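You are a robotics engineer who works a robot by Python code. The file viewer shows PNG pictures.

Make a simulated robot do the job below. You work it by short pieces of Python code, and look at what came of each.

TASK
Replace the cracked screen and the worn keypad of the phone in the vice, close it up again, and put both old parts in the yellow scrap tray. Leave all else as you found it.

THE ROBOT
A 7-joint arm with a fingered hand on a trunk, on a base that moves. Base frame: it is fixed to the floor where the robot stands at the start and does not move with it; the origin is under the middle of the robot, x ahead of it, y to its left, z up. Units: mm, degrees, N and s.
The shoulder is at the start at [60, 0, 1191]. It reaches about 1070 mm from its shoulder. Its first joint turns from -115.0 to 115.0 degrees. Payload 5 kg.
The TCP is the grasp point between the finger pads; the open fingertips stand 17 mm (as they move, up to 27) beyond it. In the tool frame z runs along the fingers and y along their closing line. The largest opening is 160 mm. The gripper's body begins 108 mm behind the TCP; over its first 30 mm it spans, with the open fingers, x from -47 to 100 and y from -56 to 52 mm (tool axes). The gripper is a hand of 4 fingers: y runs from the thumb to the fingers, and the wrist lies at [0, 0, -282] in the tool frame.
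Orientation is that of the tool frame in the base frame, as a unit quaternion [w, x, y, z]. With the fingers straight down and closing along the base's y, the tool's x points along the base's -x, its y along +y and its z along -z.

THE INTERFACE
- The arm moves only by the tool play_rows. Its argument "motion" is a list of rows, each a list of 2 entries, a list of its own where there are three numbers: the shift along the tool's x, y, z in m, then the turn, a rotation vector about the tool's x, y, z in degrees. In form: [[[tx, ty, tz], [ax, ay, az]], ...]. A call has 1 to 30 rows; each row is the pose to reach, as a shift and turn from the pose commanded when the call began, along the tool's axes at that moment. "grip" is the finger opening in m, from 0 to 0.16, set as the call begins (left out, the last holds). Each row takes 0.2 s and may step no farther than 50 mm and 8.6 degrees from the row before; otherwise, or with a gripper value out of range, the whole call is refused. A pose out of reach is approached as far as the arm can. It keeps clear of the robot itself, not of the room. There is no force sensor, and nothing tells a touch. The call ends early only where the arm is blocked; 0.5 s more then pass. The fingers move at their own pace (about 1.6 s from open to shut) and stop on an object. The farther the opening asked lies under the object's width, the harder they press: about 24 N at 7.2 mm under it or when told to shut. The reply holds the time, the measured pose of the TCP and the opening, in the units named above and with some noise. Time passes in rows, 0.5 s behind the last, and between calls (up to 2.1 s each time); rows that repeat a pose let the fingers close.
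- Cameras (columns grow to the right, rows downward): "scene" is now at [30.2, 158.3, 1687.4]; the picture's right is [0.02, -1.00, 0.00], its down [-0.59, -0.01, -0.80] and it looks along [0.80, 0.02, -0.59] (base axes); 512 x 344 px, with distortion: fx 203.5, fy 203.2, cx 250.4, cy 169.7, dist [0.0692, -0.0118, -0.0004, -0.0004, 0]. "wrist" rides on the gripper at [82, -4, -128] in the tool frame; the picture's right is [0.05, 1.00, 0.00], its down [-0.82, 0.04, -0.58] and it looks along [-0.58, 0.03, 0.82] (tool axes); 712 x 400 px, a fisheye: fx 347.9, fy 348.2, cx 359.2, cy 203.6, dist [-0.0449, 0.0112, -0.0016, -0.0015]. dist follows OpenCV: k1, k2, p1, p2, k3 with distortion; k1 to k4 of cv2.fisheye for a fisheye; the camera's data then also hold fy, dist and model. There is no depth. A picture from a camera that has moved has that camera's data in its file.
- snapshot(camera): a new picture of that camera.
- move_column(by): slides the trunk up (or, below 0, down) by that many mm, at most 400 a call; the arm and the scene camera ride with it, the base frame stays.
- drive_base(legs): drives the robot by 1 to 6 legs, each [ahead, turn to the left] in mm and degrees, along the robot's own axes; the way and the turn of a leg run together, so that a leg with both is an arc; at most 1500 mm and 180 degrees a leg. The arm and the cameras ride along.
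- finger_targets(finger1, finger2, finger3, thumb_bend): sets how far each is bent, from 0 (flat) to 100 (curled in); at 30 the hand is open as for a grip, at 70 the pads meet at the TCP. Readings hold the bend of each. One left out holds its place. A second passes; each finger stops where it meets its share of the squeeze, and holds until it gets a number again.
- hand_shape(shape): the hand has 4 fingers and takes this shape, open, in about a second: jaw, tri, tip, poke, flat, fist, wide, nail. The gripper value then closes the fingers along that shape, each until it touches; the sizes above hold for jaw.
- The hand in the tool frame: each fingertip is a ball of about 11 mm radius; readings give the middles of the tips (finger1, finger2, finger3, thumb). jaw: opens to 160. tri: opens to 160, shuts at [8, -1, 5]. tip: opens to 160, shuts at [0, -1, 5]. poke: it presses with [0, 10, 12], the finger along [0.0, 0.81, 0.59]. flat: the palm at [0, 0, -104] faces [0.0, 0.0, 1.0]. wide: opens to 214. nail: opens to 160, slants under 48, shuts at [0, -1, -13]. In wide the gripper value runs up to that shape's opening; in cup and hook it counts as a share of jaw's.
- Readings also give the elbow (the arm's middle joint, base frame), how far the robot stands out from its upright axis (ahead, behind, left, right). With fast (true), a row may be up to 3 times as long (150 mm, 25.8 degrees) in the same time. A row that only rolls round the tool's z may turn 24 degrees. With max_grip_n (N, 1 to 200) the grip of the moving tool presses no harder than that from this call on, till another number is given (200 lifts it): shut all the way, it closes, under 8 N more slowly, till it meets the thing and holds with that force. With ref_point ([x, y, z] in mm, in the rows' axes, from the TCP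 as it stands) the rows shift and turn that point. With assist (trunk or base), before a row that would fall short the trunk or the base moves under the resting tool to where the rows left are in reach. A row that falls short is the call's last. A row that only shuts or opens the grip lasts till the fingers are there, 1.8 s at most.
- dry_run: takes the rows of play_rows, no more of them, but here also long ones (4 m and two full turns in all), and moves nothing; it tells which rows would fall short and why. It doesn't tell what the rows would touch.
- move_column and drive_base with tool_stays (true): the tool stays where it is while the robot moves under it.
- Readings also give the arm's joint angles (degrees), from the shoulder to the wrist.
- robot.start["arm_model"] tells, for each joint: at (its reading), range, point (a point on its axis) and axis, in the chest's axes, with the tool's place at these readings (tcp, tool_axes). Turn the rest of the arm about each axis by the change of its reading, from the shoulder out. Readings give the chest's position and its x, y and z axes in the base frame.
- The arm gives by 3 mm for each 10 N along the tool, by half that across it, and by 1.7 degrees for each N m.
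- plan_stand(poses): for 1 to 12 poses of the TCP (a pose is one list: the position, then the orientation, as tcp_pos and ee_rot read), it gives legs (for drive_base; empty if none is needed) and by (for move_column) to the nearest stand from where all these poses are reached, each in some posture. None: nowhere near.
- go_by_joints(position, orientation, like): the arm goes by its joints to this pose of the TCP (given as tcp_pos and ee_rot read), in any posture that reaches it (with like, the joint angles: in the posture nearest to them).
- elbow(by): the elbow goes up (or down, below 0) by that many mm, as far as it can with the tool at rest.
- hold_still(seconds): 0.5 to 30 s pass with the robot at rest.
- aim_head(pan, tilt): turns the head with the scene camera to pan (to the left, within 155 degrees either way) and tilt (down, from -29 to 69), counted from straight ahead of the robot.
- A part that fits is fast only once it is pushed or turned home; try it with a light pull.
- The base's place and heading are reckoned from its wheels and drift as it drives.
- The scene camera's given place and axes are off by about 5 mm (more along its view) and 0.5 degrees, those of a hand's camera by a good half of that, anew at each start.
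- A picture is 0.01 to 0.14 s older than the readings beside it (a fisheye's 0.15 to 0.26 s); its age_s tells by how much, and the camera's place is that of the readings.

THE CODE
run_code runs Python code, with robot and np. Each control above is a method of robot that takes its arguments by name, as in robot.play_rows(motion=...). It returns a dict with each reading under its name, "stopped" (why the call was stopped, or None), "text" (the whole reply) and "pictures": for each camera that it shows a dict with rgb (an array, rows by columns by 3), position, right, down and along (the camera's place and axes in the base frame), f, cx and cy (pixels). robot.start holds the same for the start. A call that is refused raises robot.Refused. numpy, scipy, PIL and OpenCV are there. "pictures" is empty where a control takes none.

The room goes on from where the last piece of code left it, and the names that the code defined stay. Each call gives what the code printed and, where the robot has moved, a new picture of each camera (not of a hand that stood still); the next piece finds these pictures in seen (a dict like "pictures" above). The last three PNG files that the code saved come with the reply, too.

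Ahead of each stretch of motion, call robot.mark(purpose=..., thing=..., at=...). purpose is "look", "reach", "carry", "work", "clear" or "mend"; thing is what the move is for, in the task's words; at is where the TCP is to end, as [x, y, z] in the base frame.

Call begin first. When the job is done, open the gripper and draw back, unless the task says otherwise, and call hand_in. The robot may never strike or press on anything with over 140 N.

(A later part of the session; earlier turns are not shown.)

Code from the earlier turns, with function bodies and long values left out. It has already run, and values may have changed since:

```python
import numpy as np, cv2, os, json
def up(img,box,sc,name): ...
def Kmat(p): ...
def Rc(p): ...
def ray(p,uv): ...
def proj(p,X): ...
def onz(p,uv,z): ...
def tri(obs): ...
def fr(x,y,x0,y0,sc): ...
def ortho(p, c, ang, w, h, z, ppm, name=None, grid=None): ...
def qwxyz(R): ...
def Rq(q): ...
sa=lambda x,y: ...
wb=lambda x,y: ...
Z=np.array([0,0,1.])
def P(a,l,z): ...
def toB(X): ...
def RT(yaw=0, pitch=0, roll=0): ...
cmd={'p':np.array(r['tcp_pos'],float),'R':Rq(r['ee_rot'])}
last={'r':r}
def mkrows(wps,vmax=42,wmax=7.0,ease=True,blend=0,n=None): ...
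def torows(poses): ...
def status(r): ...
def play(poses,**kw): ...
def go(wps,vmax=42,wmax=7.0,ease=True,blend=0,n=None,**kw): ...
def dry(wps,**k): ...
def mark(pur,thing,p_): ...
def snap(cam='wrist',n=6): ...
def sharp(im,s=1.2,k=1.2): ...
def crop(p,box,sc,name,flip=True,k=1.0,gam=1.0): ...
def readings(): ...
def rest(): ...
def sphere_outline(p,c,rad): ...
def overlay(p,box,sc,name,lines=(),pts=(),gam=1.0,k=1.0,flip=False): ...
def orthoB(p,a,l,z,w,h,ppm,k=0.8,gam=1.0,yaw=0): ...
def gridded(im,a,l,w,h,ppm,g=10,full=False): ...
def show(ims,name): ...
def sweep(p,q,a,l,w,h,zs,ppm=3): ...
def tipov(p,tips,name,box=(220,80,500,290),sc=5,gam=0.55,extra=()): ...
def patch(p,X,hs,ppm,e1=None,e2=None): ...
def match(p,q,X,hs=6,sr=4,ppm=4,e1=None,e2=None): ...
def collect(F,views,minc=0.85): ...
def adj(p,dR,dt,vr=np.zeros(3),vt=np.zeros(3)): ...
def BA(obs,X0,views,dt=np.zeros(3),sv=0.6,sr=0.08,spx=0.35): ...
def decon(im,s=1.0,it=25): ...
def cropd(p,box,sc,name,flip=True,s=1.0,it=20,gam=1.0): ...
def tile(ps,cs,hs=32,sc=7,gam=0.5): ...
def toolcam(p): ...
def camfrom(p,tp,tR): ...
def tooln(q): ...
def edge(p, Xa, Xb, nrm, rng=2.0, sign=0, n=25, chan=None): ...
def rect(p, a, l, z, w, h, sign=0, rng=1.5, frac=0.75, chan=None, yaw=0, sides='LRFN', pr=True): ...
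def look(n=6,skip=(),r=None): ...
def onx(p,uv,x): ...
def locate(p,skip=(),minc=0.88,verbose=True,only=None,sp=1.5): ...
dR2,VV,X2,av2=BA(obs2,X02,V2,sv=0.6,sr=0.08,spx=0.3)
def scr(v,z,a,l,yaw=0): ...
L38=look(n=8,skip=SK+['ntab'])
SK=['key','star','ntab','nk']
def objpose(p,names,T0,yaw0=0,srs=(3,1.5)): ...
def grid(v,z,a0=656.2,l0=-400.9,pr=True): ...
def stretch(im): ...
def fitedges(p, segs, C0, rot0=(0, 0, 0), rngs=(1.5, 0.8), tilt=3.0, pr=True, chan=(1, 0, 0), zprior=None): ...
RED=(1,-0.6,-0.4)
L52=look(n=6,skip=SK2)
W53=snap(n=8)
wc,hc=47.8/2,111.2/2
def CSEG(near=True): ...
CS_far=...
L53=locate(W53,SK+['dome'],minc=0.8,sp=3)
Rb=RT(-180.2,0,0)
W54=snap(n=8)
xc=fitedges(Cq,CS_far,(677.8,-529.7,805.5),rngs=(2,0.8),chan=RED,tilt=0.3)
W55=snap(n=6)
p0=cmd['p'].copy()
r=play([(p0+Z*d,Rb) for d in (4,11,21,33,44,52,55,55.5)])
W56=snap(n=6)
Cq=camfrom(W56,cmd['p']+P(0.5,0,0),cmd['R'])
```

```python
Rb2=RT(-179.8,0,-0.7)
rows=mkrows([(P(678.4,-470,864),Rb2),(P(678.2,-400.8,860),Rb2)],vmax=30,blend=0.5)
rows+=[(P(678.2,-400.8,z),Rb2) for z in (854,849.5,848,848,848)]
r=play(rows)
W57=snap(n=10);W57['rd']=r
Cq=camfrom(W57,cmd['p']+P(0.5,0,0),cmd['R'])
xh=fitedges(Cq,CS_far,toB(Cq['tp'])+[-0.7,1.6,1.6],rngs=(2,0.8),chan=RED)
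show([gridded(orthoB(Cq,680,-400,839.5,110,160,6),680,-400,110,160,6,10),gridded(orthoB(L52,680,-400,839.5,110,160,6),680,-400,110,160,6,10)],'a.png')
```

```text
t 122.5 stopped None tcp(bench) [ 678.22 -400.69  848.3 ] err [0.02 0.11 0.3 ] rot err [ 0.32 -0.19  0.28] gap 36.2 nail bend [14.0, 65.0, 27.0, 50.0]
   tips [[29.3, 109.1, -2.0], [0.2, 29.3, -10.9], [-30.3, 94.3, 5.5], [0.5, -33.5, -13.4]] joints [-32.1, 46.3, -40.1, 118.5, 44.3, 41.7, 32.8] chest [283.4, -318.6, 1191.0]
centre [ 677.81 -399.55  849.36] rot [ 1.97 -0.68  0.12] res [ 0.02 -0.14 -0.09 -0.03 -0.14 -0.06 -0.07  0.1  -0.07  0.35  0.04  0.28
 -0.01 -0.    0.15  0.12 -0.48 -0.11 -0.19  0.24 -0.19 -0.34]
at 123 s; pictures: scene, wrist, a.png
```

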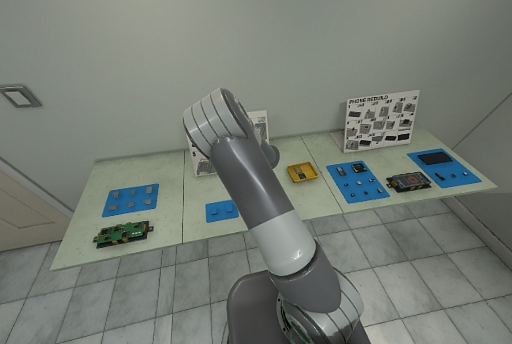

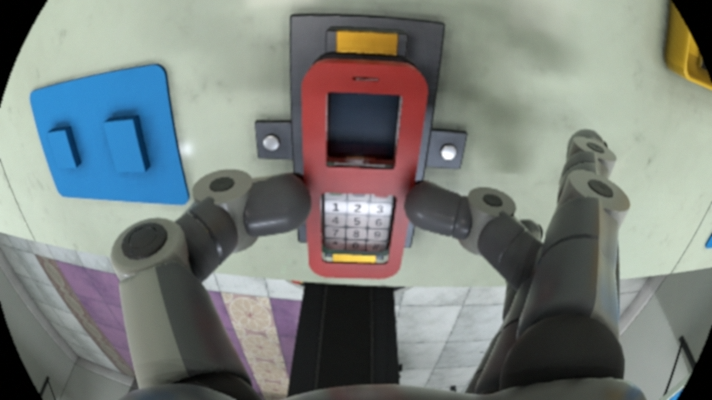

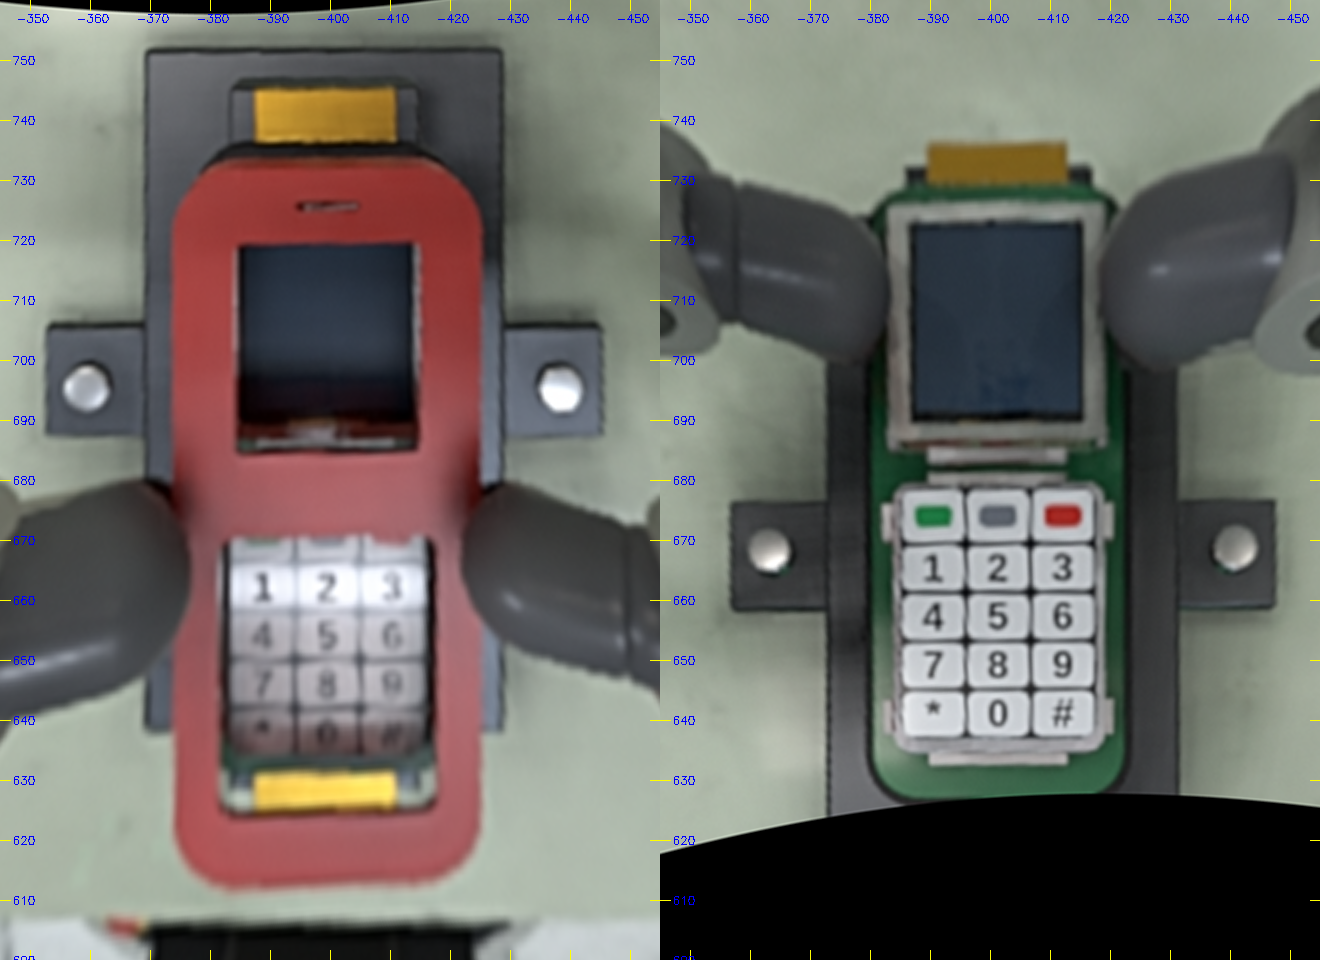

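```python
def hp(p):
    q=dict(p);g=p['f32'].mean(2);lg=np.log(g+10);h=cv2.GaussianBlur(lg,(0,0),0.6)-cv2.GaussianBlur(lg,(0,0),3.5)
    q['f32']=np.repeat(h[...,None],3,2).astype(np.float32);return q
ORG=(0.6,0.4,-1)
print('near jaw (map)');
for k in ('6','5'): rect(av2[k],619,-401,826.8,24,10,-1,rng=1.5,frac=0.7,chan=ORG)
print('far jaw (map)');
for v in (L52,av2['13']): rect(v,741.7,-401,826.8,24,10,-1,rng=1.5,frac=0.7,chan=ORG,sides='LRF')
def phone_off(Cq,pr=True):
    A=hp(L52);Bq=hp(Cq);offs=[];pts=[]
    sh=dict(Bq);sh['position']=Bq['position']-P(-3.0,1.9,0)
    for a in (641.3,649.3,657.4,665.5):
        for l in (-390.5,-401.25,-412):
            c,uv,off=match(A,sh,P(a,l,839.5),4.2,1.5,8)
            if c>0.6: offs.append((-off[1]-3.0,-off[0]+1.9));pts.append((a,l))
    offs=np.array(offs);pts=np.array(pts)
    if pr:
        print('keys n',len(offs),'offset',np.median(offs,0),'by row',[np.round(offs[pts[:,0]==a].mean(0),2) for a in np.unique(pts[:,0])])
    o=rect(Cq,739,-399.2,826.8,24,10,-1,rng=1.5,frac=0.7,chan=ORG,pr=pr)
    o2=rect(Cq,680,-399.2,804.5,76,147,+1,rng=2.5,frac=0.85,chan=(.3,.4,.3),sides='F',pr=pr)
    return np.median(offs,0),o
phone_off(Cq)
print('base plate (map)');rect(av2['6'],683,-401,804.5,76,146,+1,rng=2.5,frac=0.85,chan=(.3,.4,.3),sides='N')
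print('seated cover, same fit of side edges');
CS_near=CSEG()+[((55.55,-12),(55.55,12),(1,0),-1,0),((12.0,-11),(12.0,11),(-1,0),1,0),((-43.6,-13),(-43.6,13),(-1,0),1,0),((-55.55,-12),(-55.55,12),(-1,0),-1,0)]
for k in ('6','5'): fitedges(av2[k],CS_near,(680.35,-401.15,839.3),rngs=(1.2,0.8),chan=RED,tilt=0.3)
fitedges(av2['10'],CS_near,(680.35,-531.7,806),rngs=(1.2,0.8),chan=RED,tilt=0.3)
```

```text
near jaw (map)
  z 826.8 a 620.02 l -401.33 w 25.60 h 9.53 yaw 0.41 {'L': (12.46, 1.23), 'R': (13.13, 0.09), 'F': (5.78, 0.2), 'N': (3.75, 0.1)}
  z 826.8 a 619.93 l -401.29 w 25.58 h 9.50 yaw 0.28 {'L': (12.5, 1.59), 'R': (13.08, -0.25), 'F': (5.68, -0.35), 'N': (3.81, 0.13)}
far jaw (map)
  z 826.8 a 741.70 l -400.94 w 25.66 h 0.00 yaw 1.60 {'L': (12.89, -0.99), 'R': (12.77, 4.63), 'F': (5.56, 1.15)}
  z 826.8 a 741.70 l -401.03 w 25.71 h 0.00 yaw 2.43 {'L': (12.82, 1.77), 'R': (12.88, 3.6), 'F': (5.48, 1.93)}
keys n 9 offset [-3.16  1.78] by row [array([-3.22,  1.78]), array([-3.16,  1.79]), array([-3.18,  1.81])]
  z 826.8 a 738.84 l -399.38 w 25.64 h 9.66 yaw 0.58 {'L': (12.64, 1.22), 'R': (13.01, 0.53), 'F': (4.67, 0.16), 'N': (4.99, 0.42)}
  z 804.5 a 680.00 l -399.20 w 0.00 h 0.00 yaw -3.75 {'F': (74.26, -3.75)}
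base plate (map)
  z 804.5 a 683.00 l -401.00 w 0.00 h 0.00 yaw 0.27 {'N': (73.85, 0.27)}
seated cover, same fit of side edges
centre [ 680.19 -401.18  839.4 ] rot [-0.12 -0.15  0.16] res [-0.05 -0.    0.03 -0.09  0.11  0.04  0.04 -0.01 -0.01 -0.07  0.09 -0.12
  0.09 -0.    0.05  0.03  0.03  0.06 -0.09 -0.04]
centre [ 680.16 -401.16  839.69] rot [-0.11 -0.16  0.1 ] res [-0.02  0.   -0.07  0.07  0.06  0.02  0.13 -0.02 -0.06 -0.   -0.03 -0.04
  0.09 -0.02  0.1   0.01 -0.02  0.11 -0.   -0.13]
centre [ 680.2  -531.79  806.4 ] rot [-0.01 -0.36 -0.29] res [-0.   -0.18  0.05 -0.22  0.01  0.01  0.   -0.04  0.25  0.15  0.27  0.15
  0.01  0.07  0.07  0.12 -0.06  0.02 -0.15  0.04]
at 123 s; pictures: none, as the robot has not moved
```

```python
C54=camfrom(W54,P(679.1,-530.9,804.1),RT(-180.2))
print('far view');
for z in (806.2,):
    a=rect(C54,678.8,-529.8,z,47.8,110.5,-1,rng=2,frac=0.5,chan=RED,sides='FN',pr=False);print('outer',678.8+a['o']['F'][0],678.8-a['o']['N'][0])
    a=rect(C54,706.8,-529.8,z,28.3,32.4,1,rng=2,frac=0.7,chan=RED,pr=False);print('screen',706.8+a['o']['F'][0],706.8-a['o']['N'][0],a['w'])
    a=rect(C54,656.5,-529.8,z,33.8,42.6,1,rng=2,frac=0.7,chan=RED,pr=False);print('keys',656.5+a['o']['F'][0],656.5-a['o']['N'][0],a['w'])
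print(toB(C54['position']))
print('near view');v=av2['6'];z=839.4
a=rect(v,680.4,-401.15,z,47.8,110.5,-1,rng=2,frac=0.5,chan=RED,sides='FN',pr=False);print('outer',680.4+a['o']['F'][0],680.4-a['o']['N'][0])
a=rect(v,708.3,-401.15,z,28.3,32.4,1,rng=2,frac=0.7,chan=RED,pr=False);print('screen',708.3+a['o']['F'][0],708.3-a['o']['N'][0],a['w'])
a=rect(v,658,-401.15,z,33.8,42.6,1,rng=2,frac=0.7,chan=RED,pr=False);print('keys',658+a['o']['F'][0],658-a['o']['N'][0],a['w'])
print(toB(v['position']))
print('new keys outline');rect(L52,658,-401.2,839.5,32.5,42,0,rng=1.0,frac=0.8,chan=(.33,.33,.33))
show([gridded(orthoB(v,680,-401,839.4,60,125,8,k=1.2),680,-401,60,125,8,5),gridded(orthoB(L52,680,-401,839.4,60,125,8,k=1.2),680,-401,60,125,8,5),gridded(orthoB(C54,678.4,-529.8,806.2,60,125,8,k=1.2),678.4,-529.8,60,125,8,5)],'a.png')
```

```text
far view
outer 734.5261788707455 623.1987901280544
screen 722.8603486652295 690.4646517331129 28.612479407790374
keys 677.3540799530441 635.1632804722902 33.69668374501627
[ 761.31 -526.79  931.8 ]
near view
outer 735.9574577718986 624.6993388057715
screen 724.3230292402122 692.1483212170738 28.215078147389953
keys 679.2910164709912 636.5119171571861 33.756759717283295
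[ 597.76 -404.65  969.71]
new keys outline
  z 839.5 a 657.88 l -401.30 w 31.56 h 40.86 yaw 0.29 {'L': (15.67, 0.37), 'R': (15.88, 0.26), 'F': (20.31, 0.24), 'N': (20.55, 0.31)}
at 123 s; pictures: a.png
```

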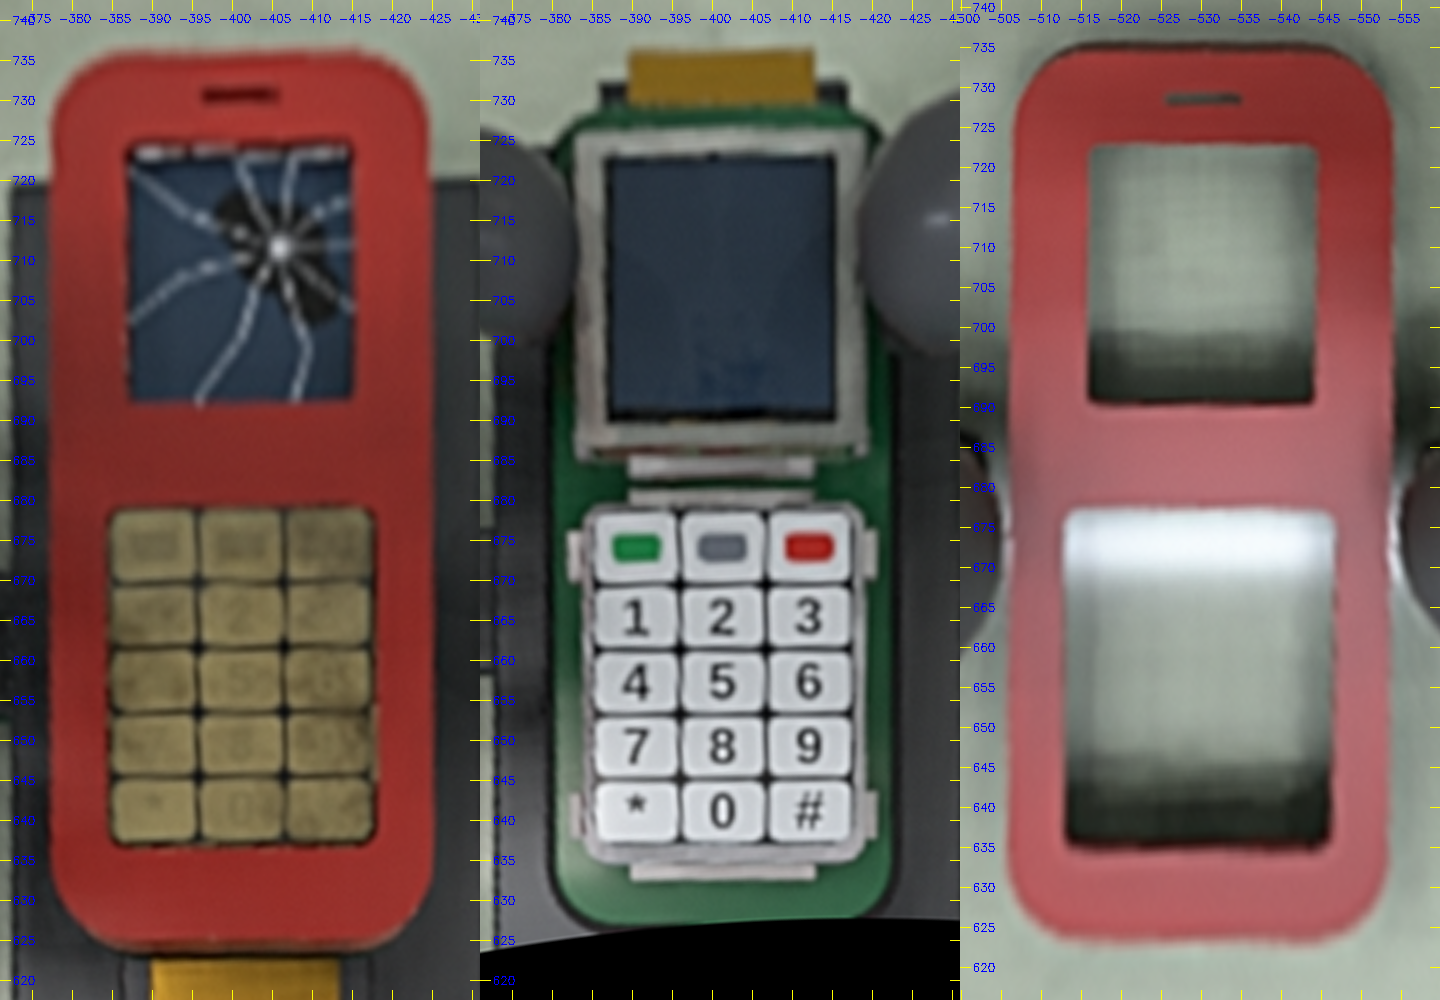

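```python
for z in (826,828,830):
    o1=rect(av2['10'],620,-401.3,z,25.6,9,-1,rng=3,frac=0.5,chan=ORG,sides='L',pr=False)['o']['L'][0]
    o2=rect(L38,620,-401.3,z,25.6,9,-1,rng=3,frac=0.5,chan=ORG,sides='R',pr=False)['o']['R'][0]
    o3=rect(av2['6'],620,-401.3,z,25.6,9,-1,rng=3,frac=0.5,chan=ORG,sides='LR',pr=False)['w']/2
    f=[741+rect(v,741,-401.2,z,25,9,-1,rng=3.5,frac=0.5,chan=ORG,sides='F',pr=False)['o']['F'][0] for v in (L52,av2['13'],av2['21'])]
    g=739+rect(Cq,739,-399.3,z,25,9,-1,rng=3,frac=0.5,chan=ORG,sides='F',pr=False)['o']['F'][0]
    print(z,'half widths',round(o1,2),round(o2,2),round(o3,2),'far edge map',np.round(f,2),'now',round(g,2))
CS_far=CSEG()+[((-55.2,-12),(-55.2,12),(-1,0),-1,0),((44.45,-11),(44.45,11),(1,0),1,0),((-1.06,-13),(-1.06,13),(1,0),1,0),((56.1,-12),(56.1,12),(1,0),-1,0),((12.05,-11),(12.05,11),(-1,0),1,0),((-40,16.87),(-6,16.87),(0,1),1,0),((-40,-16.87),(-6,-16.87),(0,-1),1,0)]
fitedges(C54,CS_far,(678.4,-529.8,806.2),rngs=(1.5,0.8),chan=RED)
fitedges(camfrom(W56,P(679.1,-530.9,859.6),RT(-180.2)),CS_far,(678.4,-529.3,861.2),rngs=(1.5,0.8),chan=RED)
xh=fitedges(Cq,CS_far,xh[:3],rngs=(1.5,0.8),chan=RED)
xh=fitedges(Cq,CS_far,xh[:3],rngs=(1.5,0.8),chan=RED,tilt=0.5)
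```

```text
826 half widths 14.25 14.58 12.94 far edge map [748.   747.78 748.32] now 743.57
828 half widths 11.8 11.65 12.76 far edge map [746.2  746.29 745.99] now 743.8
830 half widths 10.08 10.08 12.58 far edge map [744.4  744.79 743.48] now 744.03
centre [ 678.44 -529.87  806.29] rot [ 0.46 -0.01 -0.41] res [ 0.04 -0.13  0.09 -0.09 -0.12 -0.05 -0.06 -0.03  0.17  0.16  0.08  0.24
  0.    0.04 -0.   -0.01 -0.04  0.06 -0.02 -0.01 -0.09  0.02 -0.18  0.22
 -0.19  0.03]
centre [ 678.64 -529.25  861.39] rot [ 0.82  0.33 -0.4 ] res [-0.17 -0.09 -0.13 -0.2  -0.16 -0.19 -0.11 -0.12  0.16  0.38  0.15  0.3
 -0.07  0.07 -0.04 -0.05 -0.13  0.3   0.4   0.32  0.14  0.05  0.13  0.01
  0.09  0.02]
centre [ 678.11 -399.47  849.37] rot [ 0.89 -0.15  0.06] res [ 0.02 -0.05 -0.09 -0.03 -0.23 -0.09 -0.13  0.06 -0.1   0.37  0.07  0.33
 -0.08  0.2  -0.06 -0.22 -0.3   0.06  0.48  0.59  0.1  -0.19 -0.29  0.21
 -0.14 -0.31]
centre [ 678.14 -399.43  849.42] rot [ 0.58 -0.18  0.03] res [ 0.01 -0.06 -0.09 -0.05 -0.34  0.01 -0.11  0.08 -0.17  0.39  0.1   0.33
 -0.14  0.21 -0.05 -0.25 -0.26  0.02  0.48  0.61  0.07 -0.15 -0.33  0.18
 -0.11 -0.29]
at 123 s; pictures: none, as the robot has not moved
```

```python
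Rb2=RT(-179.8,0,0.2)
r=play([(P(677.3,-400.75,z),Rb2) for z in (844.5,842,841.2,841.2,841.2)])
def covercheck(n=10,dz=1.4):
    w=snap(n=n);w['rd']=last['r'];q=camfrom(w,cmd['p']+P(0.5,0,0),cmd['R'])
    x=fitedges(q,CS_far,toB(q['tp'])+[-0.6,1.35,dz],rngs=(2,1.2,0.8),chan=RED)
    o,j=phone_off(q)
    print('cover - seat: by keys',x[:3]-[680.35+o[0],-401.17+o[1],839.4],' by jaw a',x[0]-(680.35+(j['a']+j['h']/2+0.05-746.9)))
    return q,x,o
Q58,x58,o58=covercheck()
overlay(Q58,(280,30,450,290),4,'a.png',gam=0.8)
```

```text
t 123.6 stopped None tcp(bench) [ 678.34 -400.1   841.2 ] err [1.04 0.65 0.  ] rot err [ 0.29 -0.13  0.28] gap 36.2 nail bend [14.0, 65.0, 27.0, 50.0]
   tips [[29.3, 109.1, -2.0], [0.2, 29.3, -10.9], [-30.3, 94.3, 5.5], [0.5, -33.5, -13.4]] joints [-32.7, 47.4, -40.0, 118.3, 44.6, 40.8, 33.6] chest [283.4, -318.5, 1191.0]
centre [ 677.32 -399.5   842.62] rot [ 1.17 -0.11  0.11] res [ 0.   -0.03 -0.11  0.13 -0.22  0.15 -0.1   0.04 -0.1   0.38 -0.05 -0.
  0.01  0.03 -0.22 -0.24  0.08 -0.01  0.38  0.45  0.56 -0.12 -0.24 -0.04
 -0.16  0.02]
keys n 12 offset [-3.49  1.28] by row [array([-3.62,  1.32]), array([-3.49,  1.28]), array([-3.48,  1.24]), array([-3.44,  1.27])]
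  z 826.8 a 738.60 l -399.81 w 25.41 h 9.62 yaw 0.50 {'L': (12.1, 0.74), 'R': (13.31, 0.25), 'F': (4.42, 0.57), 'N': (5.21, 0.43)}
  z 804.5 a 680.00 l -399.20 w 0.00 h 0.00 yaw -3.61 {'F': (73.95, -3.61)}
cover - seat: by keys [0.46 0.39 3.22]  by jaw a 0.4055942297876527
at 124 s; pictures: scene, wrist, a.png
```

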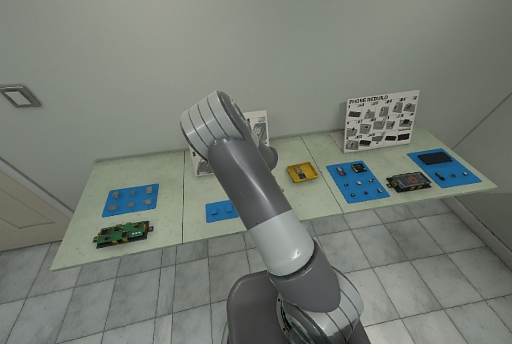

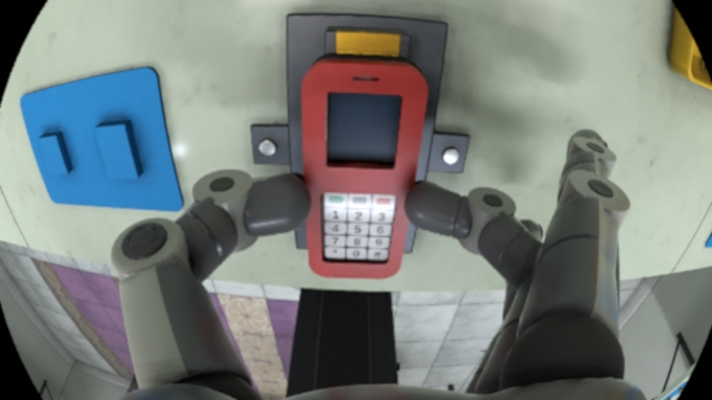

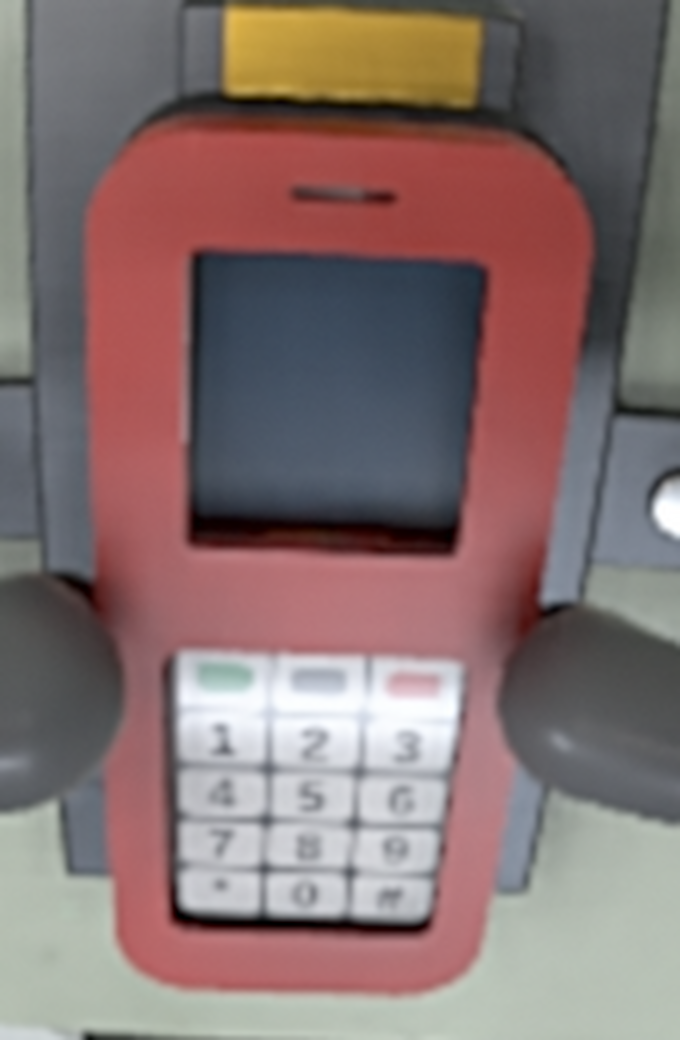

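```python
Rb2=RT(-179.85,0,0.5)
r=play([(P(676.85,-401.2,z),Rb2) for z in (840.8,839.8,838.6,837.6,837.2,837.2,837.2)])
Q59,x59,o59=covercheck(dz=1.8)
overlay(Q59,(280,30,450,290),4,'a.png',gam=0.8)
```

```text
t 125.1 stopped None tcp(bench) [ 678.66 -400.11  838.1 ] err [1.81 1.09 0.9 ] rot err [-0.08 -0.01  0.44] gap 36.1 nail bend [14.0, 65.0, 27.0, 50.0]
   tips [[29.3, 109.1, -2.0], [0.2, 29.3, -10.9], [-30.3, 94.3, 5.5], [0.5, -33.5, -13.4]] joints [-33.0, 48.0, -40.0, 118.1, 44.7, 40.5, 34.1] chest [283.6, -318.3, 1191.0]
centre [ 676.85 -399.96  838.78] rot [ 0.85 -0.37  0.03] res [-0.01 -0.05 -0.18  0.09 -0.17  0.11 -0.09  0.03 -0.04  0.01 -0.02 -0.05
 -0.02  0.01 -0.06 -0.06 -0.32 -0.29  0.16  0.19 -0.01 -0.32 -0.16  0.02
 -0.01 -0.03]
keys n 12 offset [-4.02  1.32] by row [array([-3.98,  1.35]), array([-3.9 ,  1.32]), array([-4.  ,  1.27]), array([-4.06,  1.31])]
  z 826.8 a 737.89 l -399.83 w 25.35 h 9.68 yaw 0.42 {'L': (12.04, 0.35), 'R': (13.31, 0.27), 'F': (3.73, 0.26), 'N': (5.95, 0.81)}
  z 804.5 a 680.00 l -399.20 w 0.00 h 0.00 yaw -3.83 {'F': (73.71, -3.83)}
cover - seat: by keys [ 0.51 -0.11 -0.62]  by jaw a 0.6172109064220876
at 125 s; pictures: scene, wrist, a.png
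```

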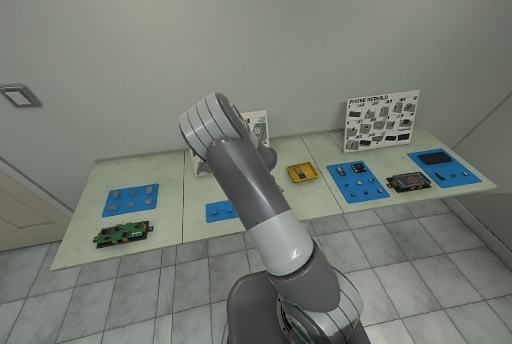

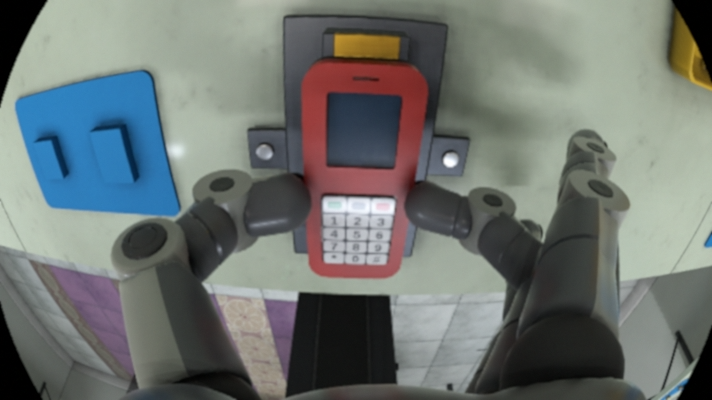

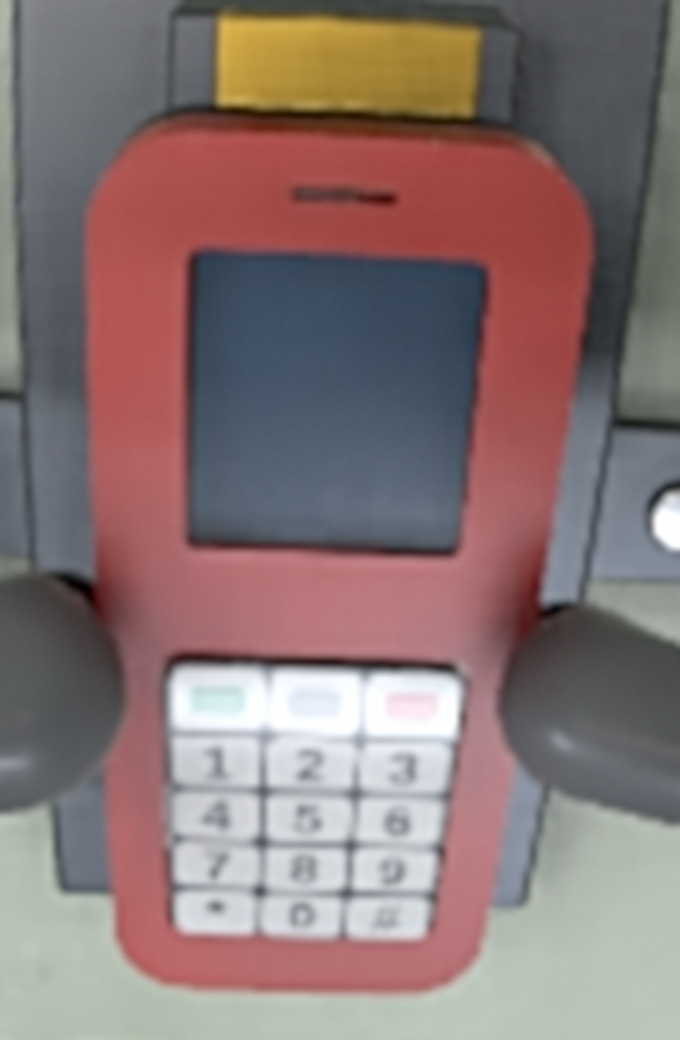

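```python
mark('work','front cover of the phone',P(677,-401,837))
r=play([(P(676.2,-401.15,837.3),Rb2),(P(676.1,-401.15,837.0),Rb2)]+[(P(676.1,-401.15,z),Rb2) for z in (835.8,834.3,833,832.6,832.6,832.6)])
cmdz=cmd['p'][2]
def covercheck2(zt,n=10):
    w=snap(n=n);w['rd']=last['r'];p_=cmd['p']+P(1,0,0);p_[2]=zt;q=camfrom(w,p_,cmd['R'])
    x=fitedges(q,CS_far,toB(q['tp'])+[-0.6,1.35,1.8],rngs=(2,1.2,0.8),chan=RED)
    o,j=phone_off(q)
    oj=j['a']+j['h']/2+0.05-746.9
    print('cover - seat: by keys',x[:3]-[680.35+o[0],-401.17+o[1],839.4],' by jaw a %.2f'%(x[0]-(680.35+oj)),'tcp z by parallax %.2f'%(zt+(o[0]-oj+0.05)/0.65))
    return q,x,o
Q60,x60,o60=covercheck2(837.3)
overlay(Q60,(280,30,450,290),4,'a.png',gam=0.8)
```

```text
t 126.8 stopped None tcp(bench) [ 678.59 -400.3   837.6 ] err [2.49 0.85 5.  ] rot err [ 0.01 -0.14  0.44] gap 36.8 nail bend [14.0, 65.0, 27.0, 50.0]
   tips [[29.3, 109.1, -2.0], [0.2, 29.3, -10.9], [-30.3, 94.3, 5.5], [0.5, -33.5, -13.4]] joints [-32.9, 48.0, -39.8, 118.1, 45.0, 40.2, 34.0] chest [283.1, -318.4, 1191.0]
centre [ 676.66 -399.75  839.32] rot [ 0.05 -0.19 -0.02] res [-0.02  0.02 -0.17  0.03 -0.21  0.16 -0.07  0.02  0.03 -0.09  0.02 -0.06
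  0.   -0.03 -0.08 -0.16 -0.27 -0.32  0.15  0.15 -0.1  -0.12  0.04 -0.17
  0.03 -0.  ]
numpy/_core/fromnumeric.py:3860: RuntimeWarning: Mean of empty slice.
  return _methods._mean(a, axis=axis, dtype=dtype,
numpy/_core/_methods.py:144: RuntimeWarning: invalid value encountered in scalar divide
  ret = ret.dtype.type(ret / rcount)
Traceback (most recent call last):
  File "code89", line 12, in <module>
    Q60,x60,o60=covercheck2(837.3)
                ~~~~~~~~~~~^^^^^^^
  File "code89", line 8, in covercheck2
    o,j=phone_off(q)
        ~~~~~~~~~^^^
  File "code84", line 19, in phone_off
    print('keys n',len(offs),'offset',np.median(offs,0),'by row',[np.round(offs[pts[:,0]==a].mean(0),2) for a in np.unique(pts[:,0])])
                                                                                                                           ~~~^^^^^
IndexError: too many indices for array: array is 1-dimensional, but 2 were indexed
at 127 s; pictures: scene, wrist
```

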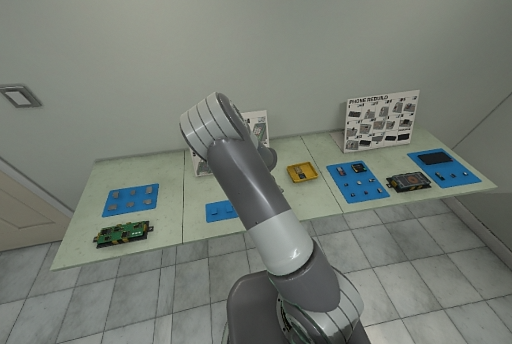

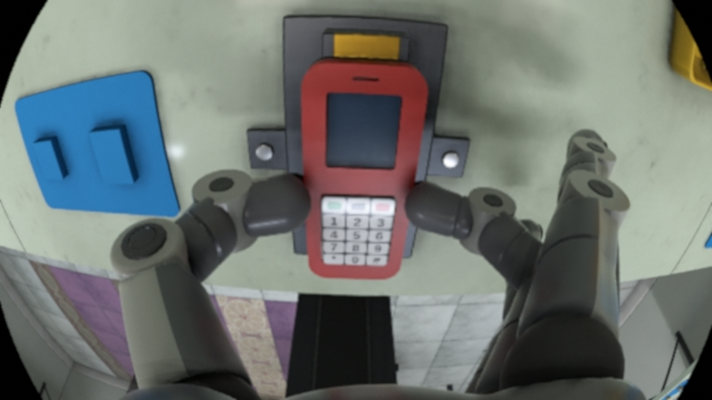

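```python
def phone_off(Cq,pr=True,o0=(-4,1.4)):
    A=hp(L52);Bq=hp(Cq);offs=[];pts=[]
    sh=dict(Bq);sh['position']=Bq['position']-P(o0[0],o0[1],0)
    for a in (641.3,649.3,657.4,665.5):
        for l in (-390.5,-401.25,-412):
            c,uv,off=match(A,sh,P(a,l,839.5),4.2 if l==-401.25 else 3.6,3,8)
            if c>0.6: offs.append((-off[1]+o0[0],-off[0]+o0[1]));pts.append((a,l))
    offs=np.array(offs);pts=np.array(pts);o=np.median(offs,0)
    if pr: print('keys n',len(offs),'offset',o,'by row',[np.round(offs[pts[:,0]==a].mean(0),2) for a in np.unique(pts[:,0])])
    j=rect(Cq,742.1+o[0],-401.1+o[1],826.8,25.4,9.6,-1,rng=1.5,frac=0.7,chan=ORG,pr=pr)
    return o,j
Q60,x60,o60=covercheck2(837.3)
overlay(Q60,(280,30,450,290),4,'a.png',gam=0.8)
def mapview(q,o):
    s_=dict(q);s_['position']=q['position']-P(o[0],o[1],0);return s_
show([gridded(orthoB(v,680,-401,839.4,60,135,7.5,k=1.2,gam=0.8),680,-401,60,135,7.5,5) for v in (av2['6'],mapview(Q59,o59),mapview(Q60,o60))],'b.png')
```

```text
centre [ 676.66 -399.74  839.32] rot [-0.05 -0.2  -0.03] res [-0.02  0.02 -0.2   0.02 -0.21  0.15 -0.07  0.02  0.02 -0.09  0.01 -0.06
  0.01 -0.03 -0.07 -0.16 -0.26 -0.33  0.15  0.14 -0.11 -0.1   0.04 -0.18
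  0.01  0.05]
keys n 12 offset [-4.84  1.45] by row [array([-4.82,  1.46]), array([-4.84,  1.47]), array([-4.83,  1.44]), array([-4.81,  1.45])]
  z 826.8 a 737.40 l -399.87 w 25.71 h 9.44 yaw 0.59 {'L': (12.64, 0.9), 'R': (13.07, 0.25), 'F': (4.86, 0.57), 'N': (4.58, 0.62)}
cover - seat: by keys [ 1.15 -0.02 -0.08]  by jaw a 1.04 tcp z by parallax 837.20
at 127 s; pictures: a.png, b.png
```

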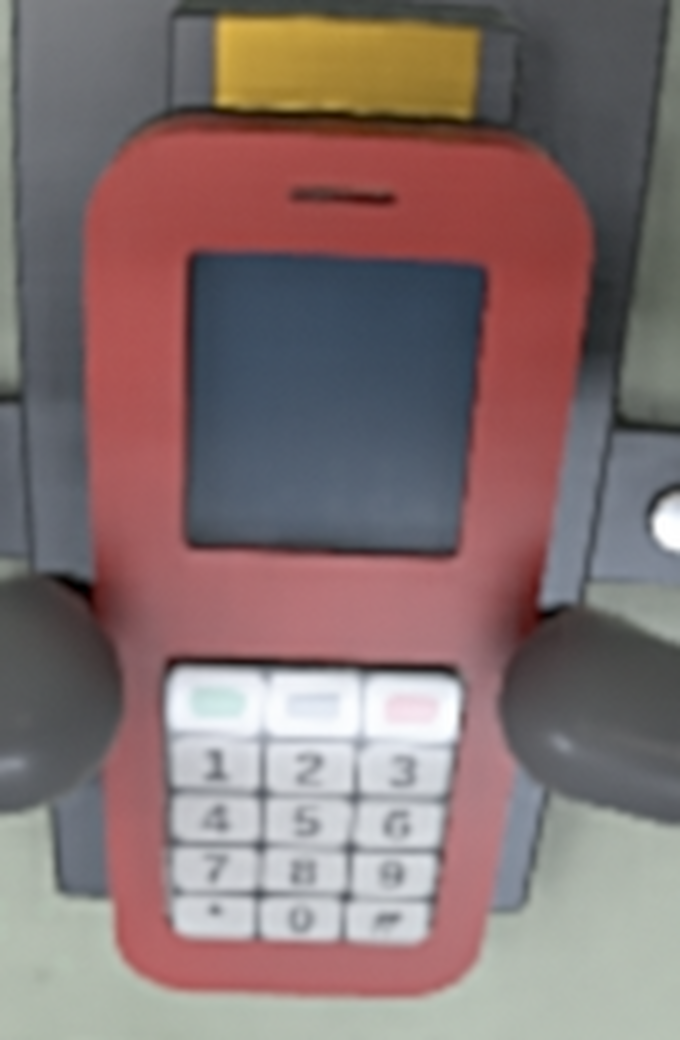

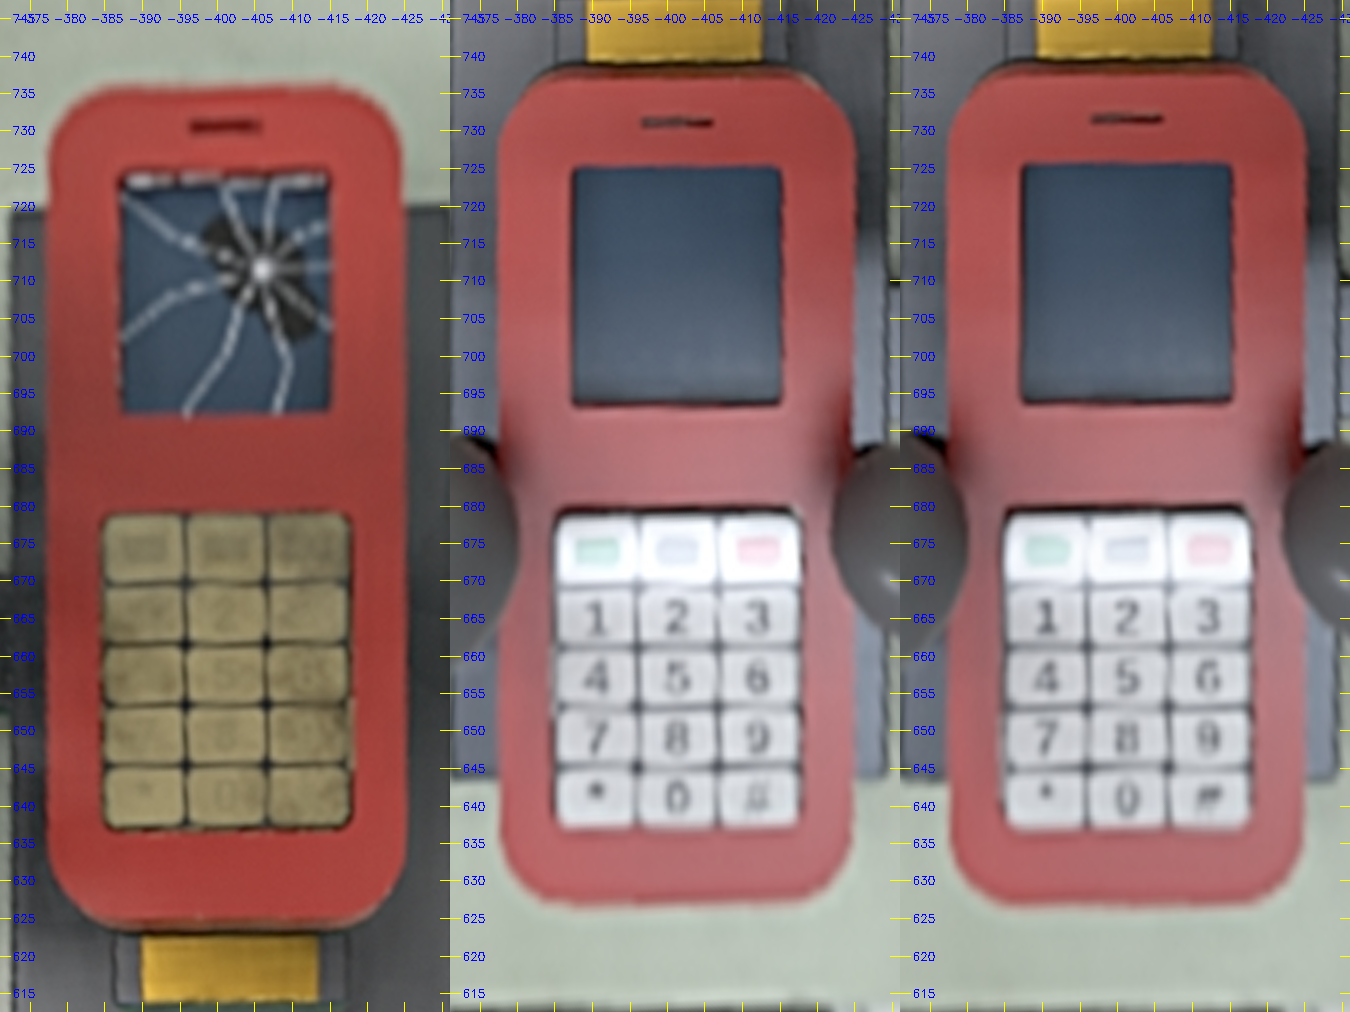

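```python
r=play([(P(676.6,-401.1,835),Rb2),(P(676.9,-401.1,837.3),Rb2)]+[(P(676.9,-401.1,z),Rb2) for z in (838.6,839.2,839.2,839.2,839.2)])
Q61,x61,o61=covercheck2(838.2)
overlay(Q61,(280,30,450,290),4,'a.png',gam=0.8)
show([gridded(orthoB(v,680,-401,839.4,60,135,7.5,k=1.2,gam=0.8),680,-401,60,135,7.5,5) for v in (mapview(Q60,o60),mapview(Q61,o61))],'b.png')
```

```text
t 128.3 stopped None tcp(bench) [ 678.65 -400.42  838.2 ] err [ 1.75  0.68 -1.  ] rot err [ 0.03 -0.03  0.44] gap 35.7 nail bend [14.0, 65.0, 27.0, 50.0]
   tips [[29.3, 109.1, -2.0], [0.2, 29.3, -10.9], [-30.3, 94.3, 5.5], [0.5, -33.5, -13.4]] joints [-33.0, 47.9, -39.9, 118.1, 44.7, 40.5, 34.1] chest [283.7, -318.2, 1191.0]
centre [ 677.46 -399.55  839.76] rot [ 0.74 -0.4  -0.02] res [-0.07  0.02 -0.17  0.08 -0.18  0.07 -0.06 -0.01  0.04 -0.03 -0.04 -0.07
 -0.02  0.   -0.06 -0.08 -0.3  -0.23  0.17  0.13 -0.02 -0.35  0.02 -0.23
 -0.    0.04]
keys n 12 offset [-4.2   1.66] by row [array([-4.28,  1.71]), array([-4.14,  1.65]), array([-4.19,  1.66]), array([-4.22,  1.64])]
  z 826.8 a 738.16 l -399.65 w 25.76 h 9.48 yaw 0.66 {'L': (12.67, 0.89), 'R': (13.09, -0.11), 'F': (5.0, 0.97), 'N': (4.48, 0.91)}
cover - seat: by keys [ 1.31 -0.04  0.36]  by jaw a 1.05 tcp z by parallax 837.89
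at 128 s; pictures: scene, wrist, a.png, b.png
```

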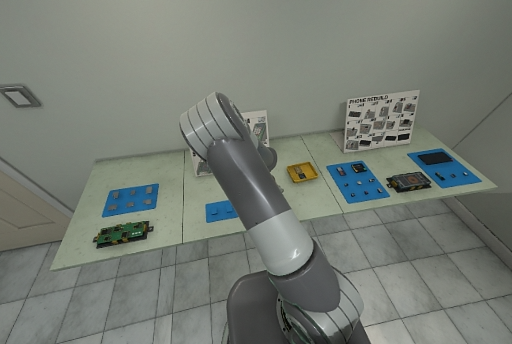

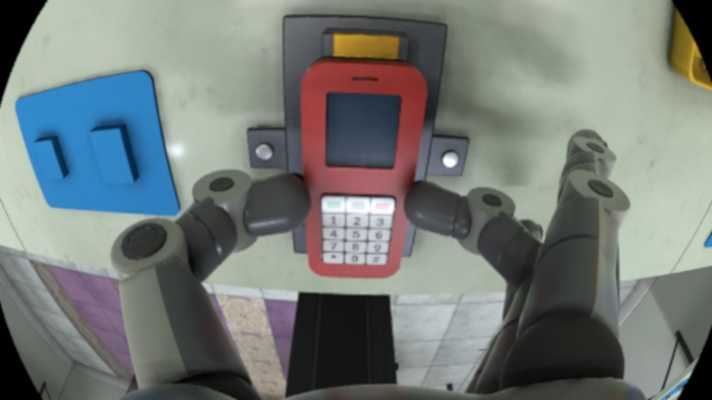

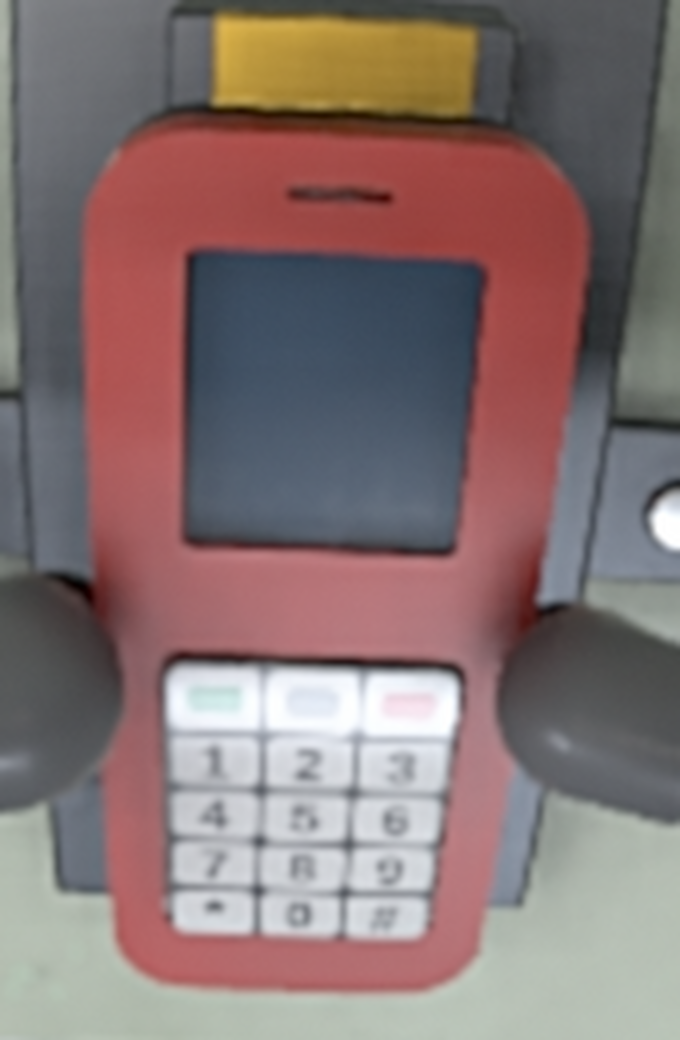

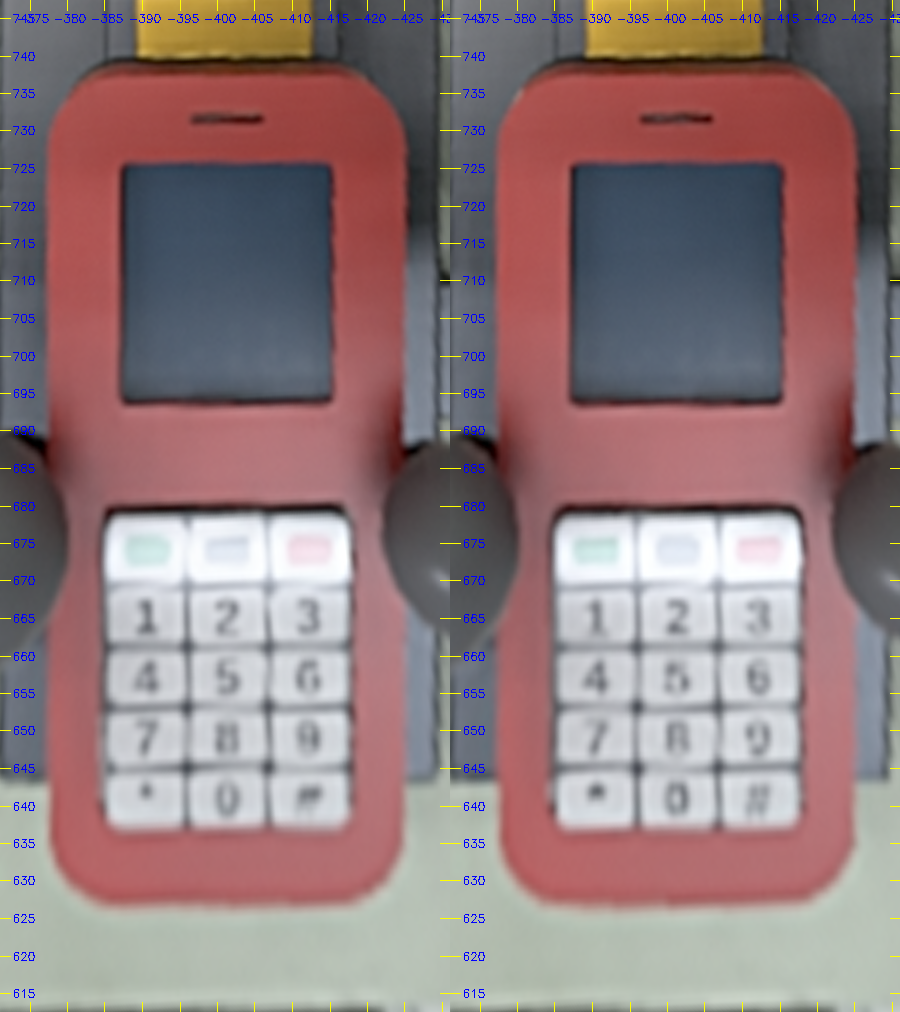

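```python
mark('clear','phone in the vice',P(640,-450,960))
r=play([(P(677.4,-401.0,837.8),Rb2)]*2,grip=0.047)
r=play([(P(677.4,-401.0,z),Rb2) for z in (843,855,872)])
W62=snap(n=4);W62['rd']=r
r=go([(P(670,-410,915),Rb2),(P(640,-450,960),Rb2)],vmax=26,blend=0.5,grip=0.16)
r=rest()
W63=snap(n=8);W63['rd']=r;S63=snap('scene',8)
Q63=camfrom(W63,cmd['p']+P(4.0,-1.5,0),cmd['R'])
show([gridded(orthoB(Q63,680,-401,838.6,120,170,5,k=1.2),680,-401,120,170,5,10)],'a.png')
up(S63['rgb'],(170,100,350,240),7,'b.png')
```

```text
t 129.2 stopped None tcp(bench) [ 678.54 -400.71  837.5 ] err [ 1.14  0.29 -0.3 ] rot err [ 0.03 -0.03  0.44] gap 49.2 nail bend [14.0, 62.0, 26.0, 45.0]
   tips [[29.3, 109.1, -2.0], [-0.1, 34.3, -11.1], [-30.3, 94.3, 5.5], [0.0, -36.4, -13.2]] joints [-33.0, 47.9, -39.9, 118.2, 44.7, 40.4, 34.1] chest [283.4, -318.4, 1191.0]
t 130.3 stopped None tcp(bench) [ 677.43 -399.97  872.3 ] err [0.03 1.03 0.3 ] rot err [ 0.01 -0.14  0.44] gap 48.0 nail bend [2.0, 62.0, 3.0, 45.0]
   tips [[29.9, 125.6, -14.9], [0.2, 33.5, -11.8], [-29.4, 120.8, -13.0], [0.1, -36.5, -14.4]] joints [-35.7, 44.2, -43.6, 119.0, 39.5, 43.7, 36.4] chest [283.5, -318.4, 1190.9]
t 131.8 stopped None tcp(bench) [ 639.03 -449.56  959.5 ] err [-0.97  0.44 -0.5 ] rot err [ 0.01 -0.14  0.44] gap 158.4 nail bend [2.0, 30.0, 1.0, 31.0]
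   tips [[29.9, 125.6, -14.9], [-0.1, 90.8, 6.2], [-30.2, 124.2, -15.1], [0.1, -92.0, 4.2]] joints [-39.3, 31.4, -54.7, 124.9, 25.4, 49.4, 36.5] chest [283.3, -318.5, 1191.0]
t 132.3 stopped None tcp(bench) [ 639.51 -449.42  959.2 ] err [-0.49  0.58 -0.8 ] rot err [ 0.03 -0.03  0.44] gap 158.4 nail bend [2.0, 30.0, 2.0, 31.0]
   tips [[29.9, 125.6, -14.9], [-0.1, 90.8, 6.2], [-30.2, 124.8, -15.2], [0.1, -92.0, 4.2]] joints [-39.4, 31.5, -54.7, 124.8, 25.3, 49.4, 36.5] chest [283.4, -318.4, 1191.0]
at 132 s; pictures: scene, wrist, a.png, b.png
```

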